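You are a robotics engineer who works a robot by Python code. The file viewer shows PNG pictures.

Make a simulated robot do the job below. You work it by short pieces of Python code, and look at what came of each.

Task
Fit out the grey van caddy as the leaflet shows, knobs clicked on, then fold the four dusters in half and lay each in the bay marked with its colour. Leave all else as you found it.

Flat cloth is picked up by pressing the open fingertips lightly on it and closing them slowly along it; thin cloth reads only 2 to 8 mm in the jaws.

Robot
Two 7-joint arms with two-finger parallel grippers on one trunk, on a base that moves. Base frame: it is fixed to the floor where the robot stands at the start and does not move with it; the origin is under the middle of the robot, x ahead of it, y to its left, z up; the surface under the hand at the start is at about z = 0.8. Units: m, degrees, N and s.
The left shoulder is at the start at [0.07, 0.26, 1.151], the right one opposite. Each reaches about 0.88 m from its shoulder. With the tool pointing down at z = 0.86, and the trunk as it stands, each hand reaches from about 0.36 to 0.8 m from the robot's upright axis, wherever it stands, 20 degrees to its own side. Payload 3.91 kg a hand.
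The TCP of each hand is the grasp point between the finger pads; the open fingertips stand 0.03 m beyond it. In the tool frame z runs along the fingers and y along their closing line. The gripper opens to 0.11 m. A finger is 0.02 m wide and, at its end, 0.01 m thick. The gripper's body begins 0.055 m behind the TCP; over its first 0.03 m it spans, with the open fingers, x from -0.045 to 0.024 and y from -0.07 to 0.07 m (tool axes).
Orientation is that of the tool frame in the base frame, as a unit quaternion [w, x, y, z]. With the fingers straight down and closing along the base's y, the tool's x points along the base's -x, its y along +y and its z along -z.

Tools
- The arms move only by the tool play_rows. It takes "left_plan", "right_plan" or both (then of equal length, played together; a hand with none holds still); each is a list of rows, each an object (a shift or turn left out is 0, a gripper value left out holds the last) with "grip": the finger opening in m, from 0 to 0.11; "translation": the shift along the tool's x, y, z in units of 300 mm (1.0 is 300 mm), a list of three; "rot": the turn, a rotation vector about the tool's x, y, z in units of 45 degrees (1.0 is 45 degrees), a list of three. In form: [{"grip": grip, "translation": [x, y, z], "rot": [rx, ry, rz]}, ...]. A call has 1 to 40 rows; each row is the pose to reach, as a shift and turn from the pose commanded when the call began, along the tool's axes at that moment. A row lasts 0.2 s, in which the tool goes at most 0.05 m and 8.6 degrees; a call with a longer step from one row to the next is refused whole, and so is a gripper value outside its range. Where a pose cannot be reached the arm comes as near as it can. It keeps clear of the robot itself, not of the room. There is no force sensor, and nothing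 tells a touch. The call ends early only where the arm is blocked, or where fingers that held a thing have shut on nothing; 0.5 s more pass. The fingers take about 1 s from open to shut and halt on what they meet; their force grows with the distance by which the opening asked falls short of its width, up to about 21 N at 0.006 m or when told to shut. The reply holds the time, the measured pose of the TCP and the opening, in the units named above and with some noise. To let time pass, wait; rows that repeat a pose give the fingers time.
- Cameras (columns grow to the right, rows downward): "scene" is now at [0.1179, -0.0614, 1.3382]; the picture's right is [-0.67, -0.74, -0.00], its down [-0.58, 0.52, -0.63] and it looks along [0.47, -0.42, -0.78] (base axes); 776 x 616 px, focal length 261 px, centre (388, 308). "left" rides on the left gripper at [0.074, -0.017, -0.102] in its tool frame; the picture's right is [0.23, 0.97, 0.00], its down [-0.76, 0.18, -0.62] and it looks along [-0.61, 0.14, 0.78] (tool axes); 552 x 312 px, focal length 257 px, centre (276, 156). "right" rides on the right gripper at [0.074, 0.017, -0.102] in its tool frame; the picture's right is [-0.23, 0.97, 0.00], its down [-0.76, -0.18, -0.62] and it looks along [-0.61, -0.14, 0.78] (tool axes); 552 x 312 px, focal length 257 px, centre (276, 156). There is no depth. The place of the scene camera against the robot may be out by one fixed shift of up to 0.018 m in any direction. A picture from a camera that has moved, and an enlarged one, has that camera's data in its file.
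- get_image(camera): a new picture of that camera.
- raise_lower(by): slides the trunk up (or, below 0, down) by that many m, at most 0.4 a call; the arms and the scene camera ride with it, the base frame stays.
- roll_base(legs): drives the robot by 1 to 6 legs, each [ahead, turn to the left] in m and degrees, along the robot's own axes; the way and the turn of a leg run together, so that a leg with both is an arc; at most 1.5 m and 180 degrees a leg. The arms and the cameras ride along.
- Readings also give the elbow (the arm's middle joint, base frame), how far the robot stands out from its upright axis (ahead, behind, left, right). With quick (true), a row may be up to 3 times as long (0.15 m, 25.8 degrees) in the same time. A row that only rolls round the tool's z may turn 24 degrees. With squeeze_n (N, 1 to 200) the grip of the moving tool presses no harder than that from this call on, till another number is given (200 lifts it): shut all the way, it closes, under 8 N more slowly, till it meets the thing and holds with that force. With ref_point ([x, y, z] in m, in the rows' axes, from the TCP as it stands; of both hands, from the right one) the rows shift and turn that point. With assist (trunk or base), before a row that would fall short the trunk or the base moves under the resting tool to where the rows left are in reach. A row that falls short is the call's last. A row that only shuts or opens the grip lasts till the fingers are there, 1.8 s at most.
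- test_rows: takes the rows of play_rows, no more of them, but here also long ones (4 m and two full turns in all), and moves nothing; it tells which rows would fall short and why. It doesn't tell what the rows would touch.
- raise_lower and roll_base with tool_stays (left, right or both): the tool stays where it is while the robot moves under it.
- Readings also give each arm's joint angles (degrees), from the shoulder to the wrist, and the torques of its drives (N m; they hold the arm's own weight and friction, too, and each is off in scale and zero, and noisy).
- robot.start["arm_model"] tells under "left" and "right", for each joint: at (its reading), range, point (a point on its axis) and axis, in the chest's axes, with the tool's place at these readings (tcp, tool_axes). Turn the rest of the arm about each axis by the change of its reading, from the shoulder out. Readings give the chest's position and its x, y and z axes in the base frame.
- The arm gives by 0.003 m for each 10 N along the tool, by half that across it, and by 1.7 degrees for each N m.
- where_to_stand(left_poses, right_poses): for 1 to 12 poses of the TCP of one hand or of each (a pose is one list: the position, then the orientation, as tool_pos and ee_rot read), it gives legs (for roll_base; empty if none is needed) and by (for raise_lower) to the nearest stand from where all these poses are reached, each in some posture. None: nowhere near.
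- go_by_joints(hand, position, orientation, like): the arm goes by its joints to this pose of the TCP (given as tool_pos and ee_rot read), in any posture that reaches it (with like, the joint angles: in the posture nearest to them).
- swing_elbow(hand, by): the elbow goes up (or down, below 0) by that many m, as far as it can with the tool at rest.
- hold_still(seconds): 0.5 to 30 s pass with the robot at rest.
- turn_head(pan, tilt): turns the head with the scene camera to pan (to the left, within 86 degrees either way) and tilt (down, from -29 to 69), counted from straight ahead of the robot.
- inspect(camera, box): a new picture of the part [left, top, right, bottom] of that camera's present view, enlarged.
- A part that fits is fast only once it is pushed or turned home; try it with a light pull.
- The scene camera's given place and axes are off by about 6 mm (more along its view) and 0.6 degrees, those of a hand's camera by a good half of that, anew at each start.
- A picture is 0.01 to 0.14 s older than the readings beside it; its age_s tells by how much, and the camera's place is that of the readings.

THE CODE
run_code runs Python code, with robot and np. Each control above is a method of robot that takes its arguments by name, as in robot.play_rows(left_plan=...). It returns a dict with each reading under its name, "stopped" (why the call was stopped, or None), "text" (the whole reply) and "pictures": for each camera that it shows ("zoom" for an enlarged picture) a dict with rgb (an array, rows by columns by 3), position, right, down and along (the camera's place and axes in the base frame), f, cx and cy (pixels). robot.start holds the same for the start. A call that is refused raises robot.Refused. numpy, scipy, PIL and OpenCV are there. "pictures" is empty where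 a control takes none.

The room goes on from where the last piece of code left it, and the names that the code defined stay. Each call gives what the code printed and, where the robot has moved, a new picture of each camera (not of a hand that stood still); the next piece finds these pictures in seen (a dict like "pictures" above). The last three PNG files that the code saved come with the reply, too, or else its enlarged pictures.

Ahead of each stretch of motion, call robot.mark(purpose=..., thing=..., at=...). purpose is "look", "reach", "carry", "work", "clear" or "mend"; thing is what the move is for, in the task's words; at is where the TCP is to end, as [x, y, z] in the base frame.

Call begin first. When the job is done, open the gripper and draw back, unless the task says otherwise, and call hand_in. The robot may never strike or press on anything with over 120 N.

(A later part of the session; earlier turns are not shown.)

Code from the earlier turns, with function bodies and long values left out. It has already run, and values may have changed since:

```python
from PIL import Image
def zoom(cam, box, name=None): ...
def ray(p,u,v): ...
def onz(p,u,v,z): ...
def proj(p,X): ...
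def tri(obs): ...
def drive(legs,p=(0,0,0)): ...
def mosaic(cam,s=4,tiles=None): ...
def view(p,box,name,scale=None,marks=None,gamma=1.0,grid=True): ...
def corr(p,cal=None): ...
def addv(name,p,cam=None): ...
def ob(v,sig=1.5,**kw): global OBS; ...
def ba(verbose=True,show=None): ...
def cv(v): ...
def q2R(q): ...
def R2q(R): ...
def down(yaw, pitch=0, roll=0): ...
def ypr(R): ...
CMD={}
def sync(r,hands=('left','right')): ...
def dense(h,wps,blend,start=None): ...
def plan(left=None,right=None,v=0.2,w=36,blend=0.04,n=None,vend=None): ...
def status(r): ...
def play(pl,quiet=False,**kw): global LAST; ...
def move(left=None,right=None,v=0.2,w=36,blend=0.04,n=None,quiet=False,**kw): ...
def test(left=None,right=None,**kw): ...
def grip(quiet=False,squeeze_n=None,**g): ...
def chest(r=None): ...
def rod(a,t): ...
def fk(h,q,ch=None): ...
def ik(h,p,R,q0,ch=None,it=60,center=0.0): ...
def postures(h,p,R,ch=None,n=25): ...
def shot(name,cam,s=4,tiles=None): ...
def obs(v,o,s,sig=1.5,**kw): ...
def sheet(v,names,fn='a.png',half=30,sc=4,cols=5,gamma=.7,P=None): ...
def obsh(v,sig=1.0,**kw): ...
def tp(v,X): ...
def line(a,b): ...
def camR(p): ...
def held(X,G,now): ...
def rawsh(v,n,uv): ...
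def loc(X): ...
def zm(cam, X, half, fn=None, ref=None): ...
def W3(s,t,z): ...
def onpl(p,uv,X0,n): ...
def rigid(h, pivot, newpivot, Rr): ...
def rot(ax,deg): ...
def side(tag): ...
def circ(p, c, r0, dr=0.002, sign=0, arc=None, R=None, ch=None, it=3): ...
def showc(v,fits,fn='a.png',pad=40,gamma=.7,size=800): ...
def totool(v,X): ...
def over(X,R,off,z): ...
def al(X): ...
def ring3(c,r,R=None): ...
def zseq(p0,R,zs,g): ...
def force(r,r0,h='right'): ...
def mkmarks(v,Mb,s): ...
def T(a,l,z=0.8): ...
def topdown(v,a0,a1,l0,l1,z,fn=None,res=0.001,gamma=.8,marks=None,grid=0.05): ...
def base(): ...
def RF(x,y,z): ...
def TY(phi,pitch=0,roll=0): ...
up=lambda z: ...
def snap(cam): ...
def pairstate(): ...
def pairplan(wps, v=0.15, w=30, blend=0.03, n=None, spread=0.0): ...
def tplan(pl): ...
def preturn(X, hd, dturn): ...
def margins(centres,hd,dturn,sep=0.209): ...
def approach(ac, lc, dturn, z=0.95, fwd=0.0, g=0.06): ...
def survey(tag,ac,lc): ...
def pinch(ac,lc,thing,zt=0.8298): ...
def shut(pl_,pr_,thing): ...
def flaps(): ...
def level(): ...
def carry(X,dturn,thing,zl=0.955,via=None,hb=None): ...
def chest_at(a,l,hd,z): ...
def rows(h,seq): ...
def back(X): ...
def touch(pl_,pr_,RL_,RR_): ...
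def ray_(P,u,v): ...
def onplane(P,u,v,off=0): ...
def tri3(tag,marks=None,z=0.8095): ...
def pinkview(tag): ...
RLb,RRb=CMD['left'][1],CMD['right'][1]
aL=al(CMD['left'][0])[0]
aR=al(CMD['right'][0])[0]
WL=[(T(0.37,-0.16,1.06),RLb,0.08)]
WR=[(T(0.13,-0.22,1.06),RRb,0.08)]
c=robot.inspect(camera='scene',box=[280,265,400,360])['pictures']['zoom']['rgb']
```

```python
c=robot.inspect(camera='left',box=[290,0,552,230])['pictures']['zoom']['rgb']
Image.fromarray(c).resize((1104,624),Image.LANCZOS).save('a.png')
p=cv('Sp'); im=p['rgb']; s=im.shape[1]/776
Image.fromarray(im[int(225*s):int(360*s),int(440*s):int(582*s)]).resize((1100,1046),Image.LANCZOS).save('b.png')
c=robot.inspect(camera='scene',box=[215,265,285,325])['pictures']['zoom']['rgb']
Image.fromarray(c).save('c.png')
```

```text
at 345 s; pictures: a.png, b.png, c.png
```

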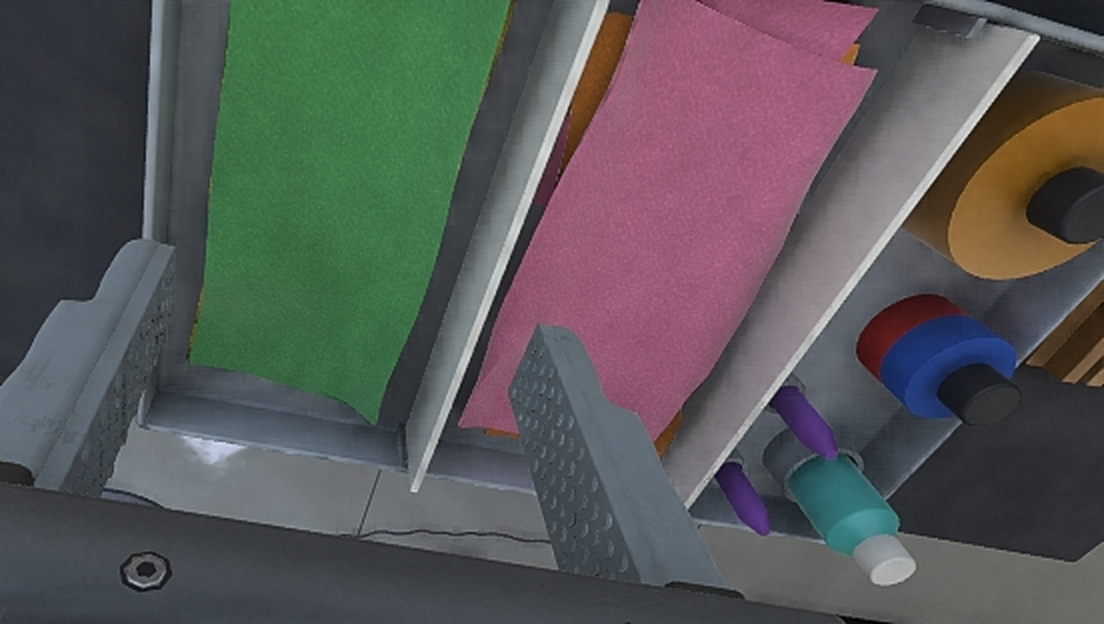

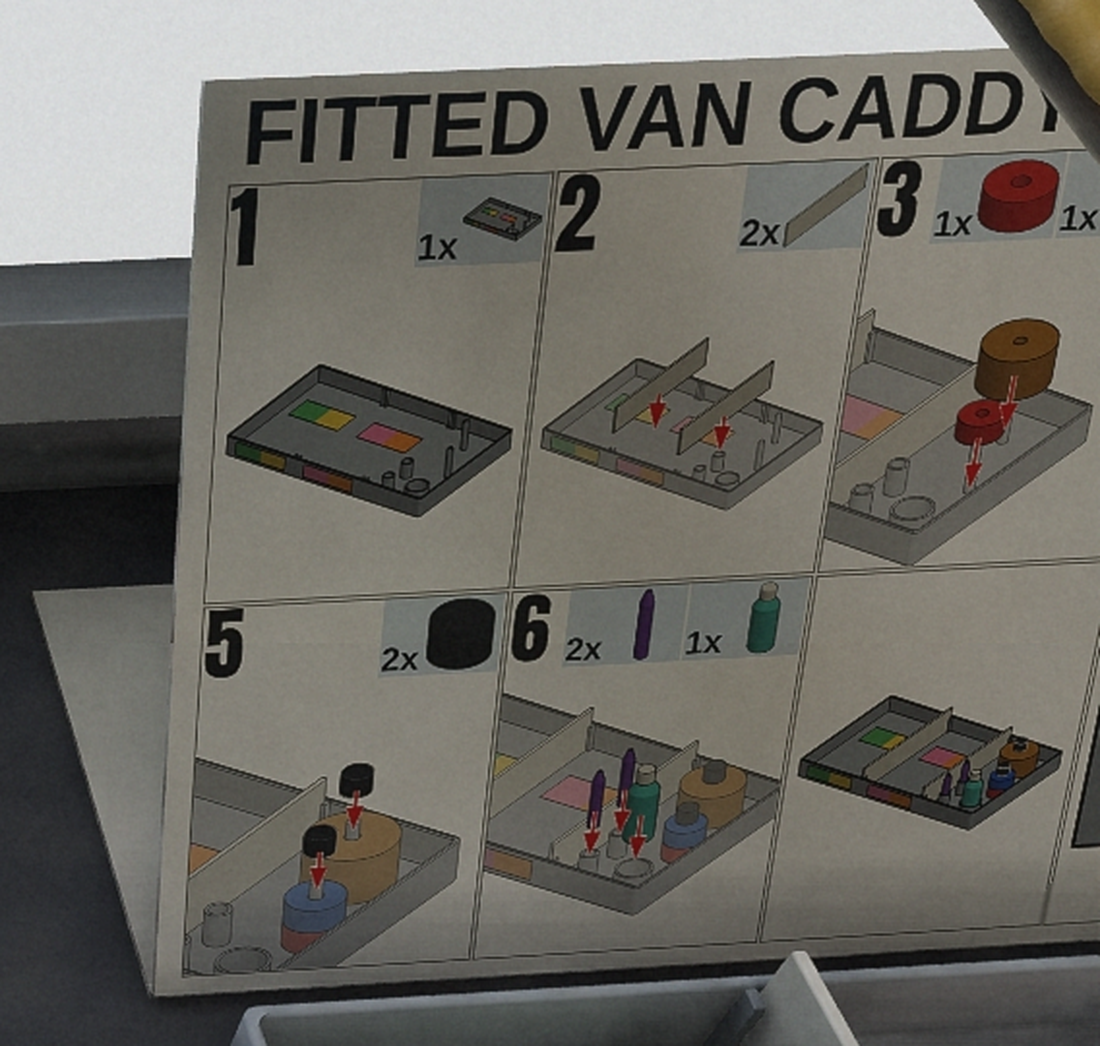

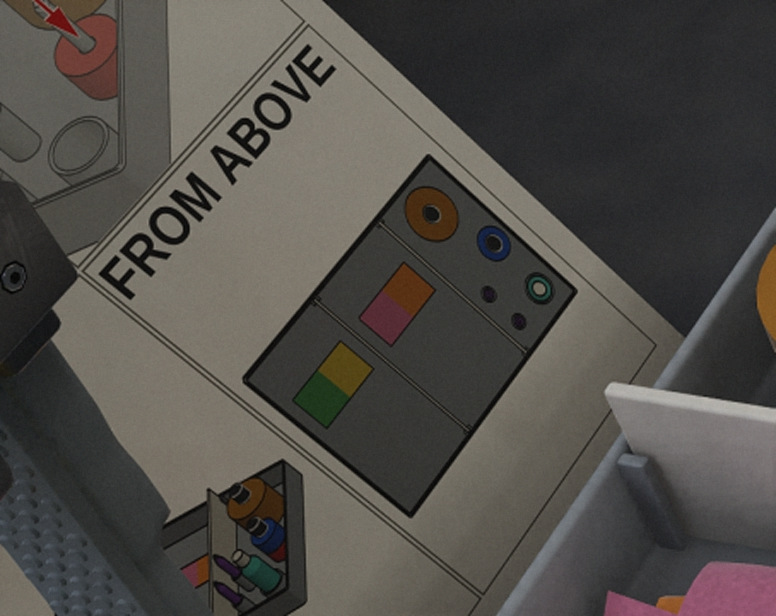

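Request:
hand_in()

```text
Handed in.
```

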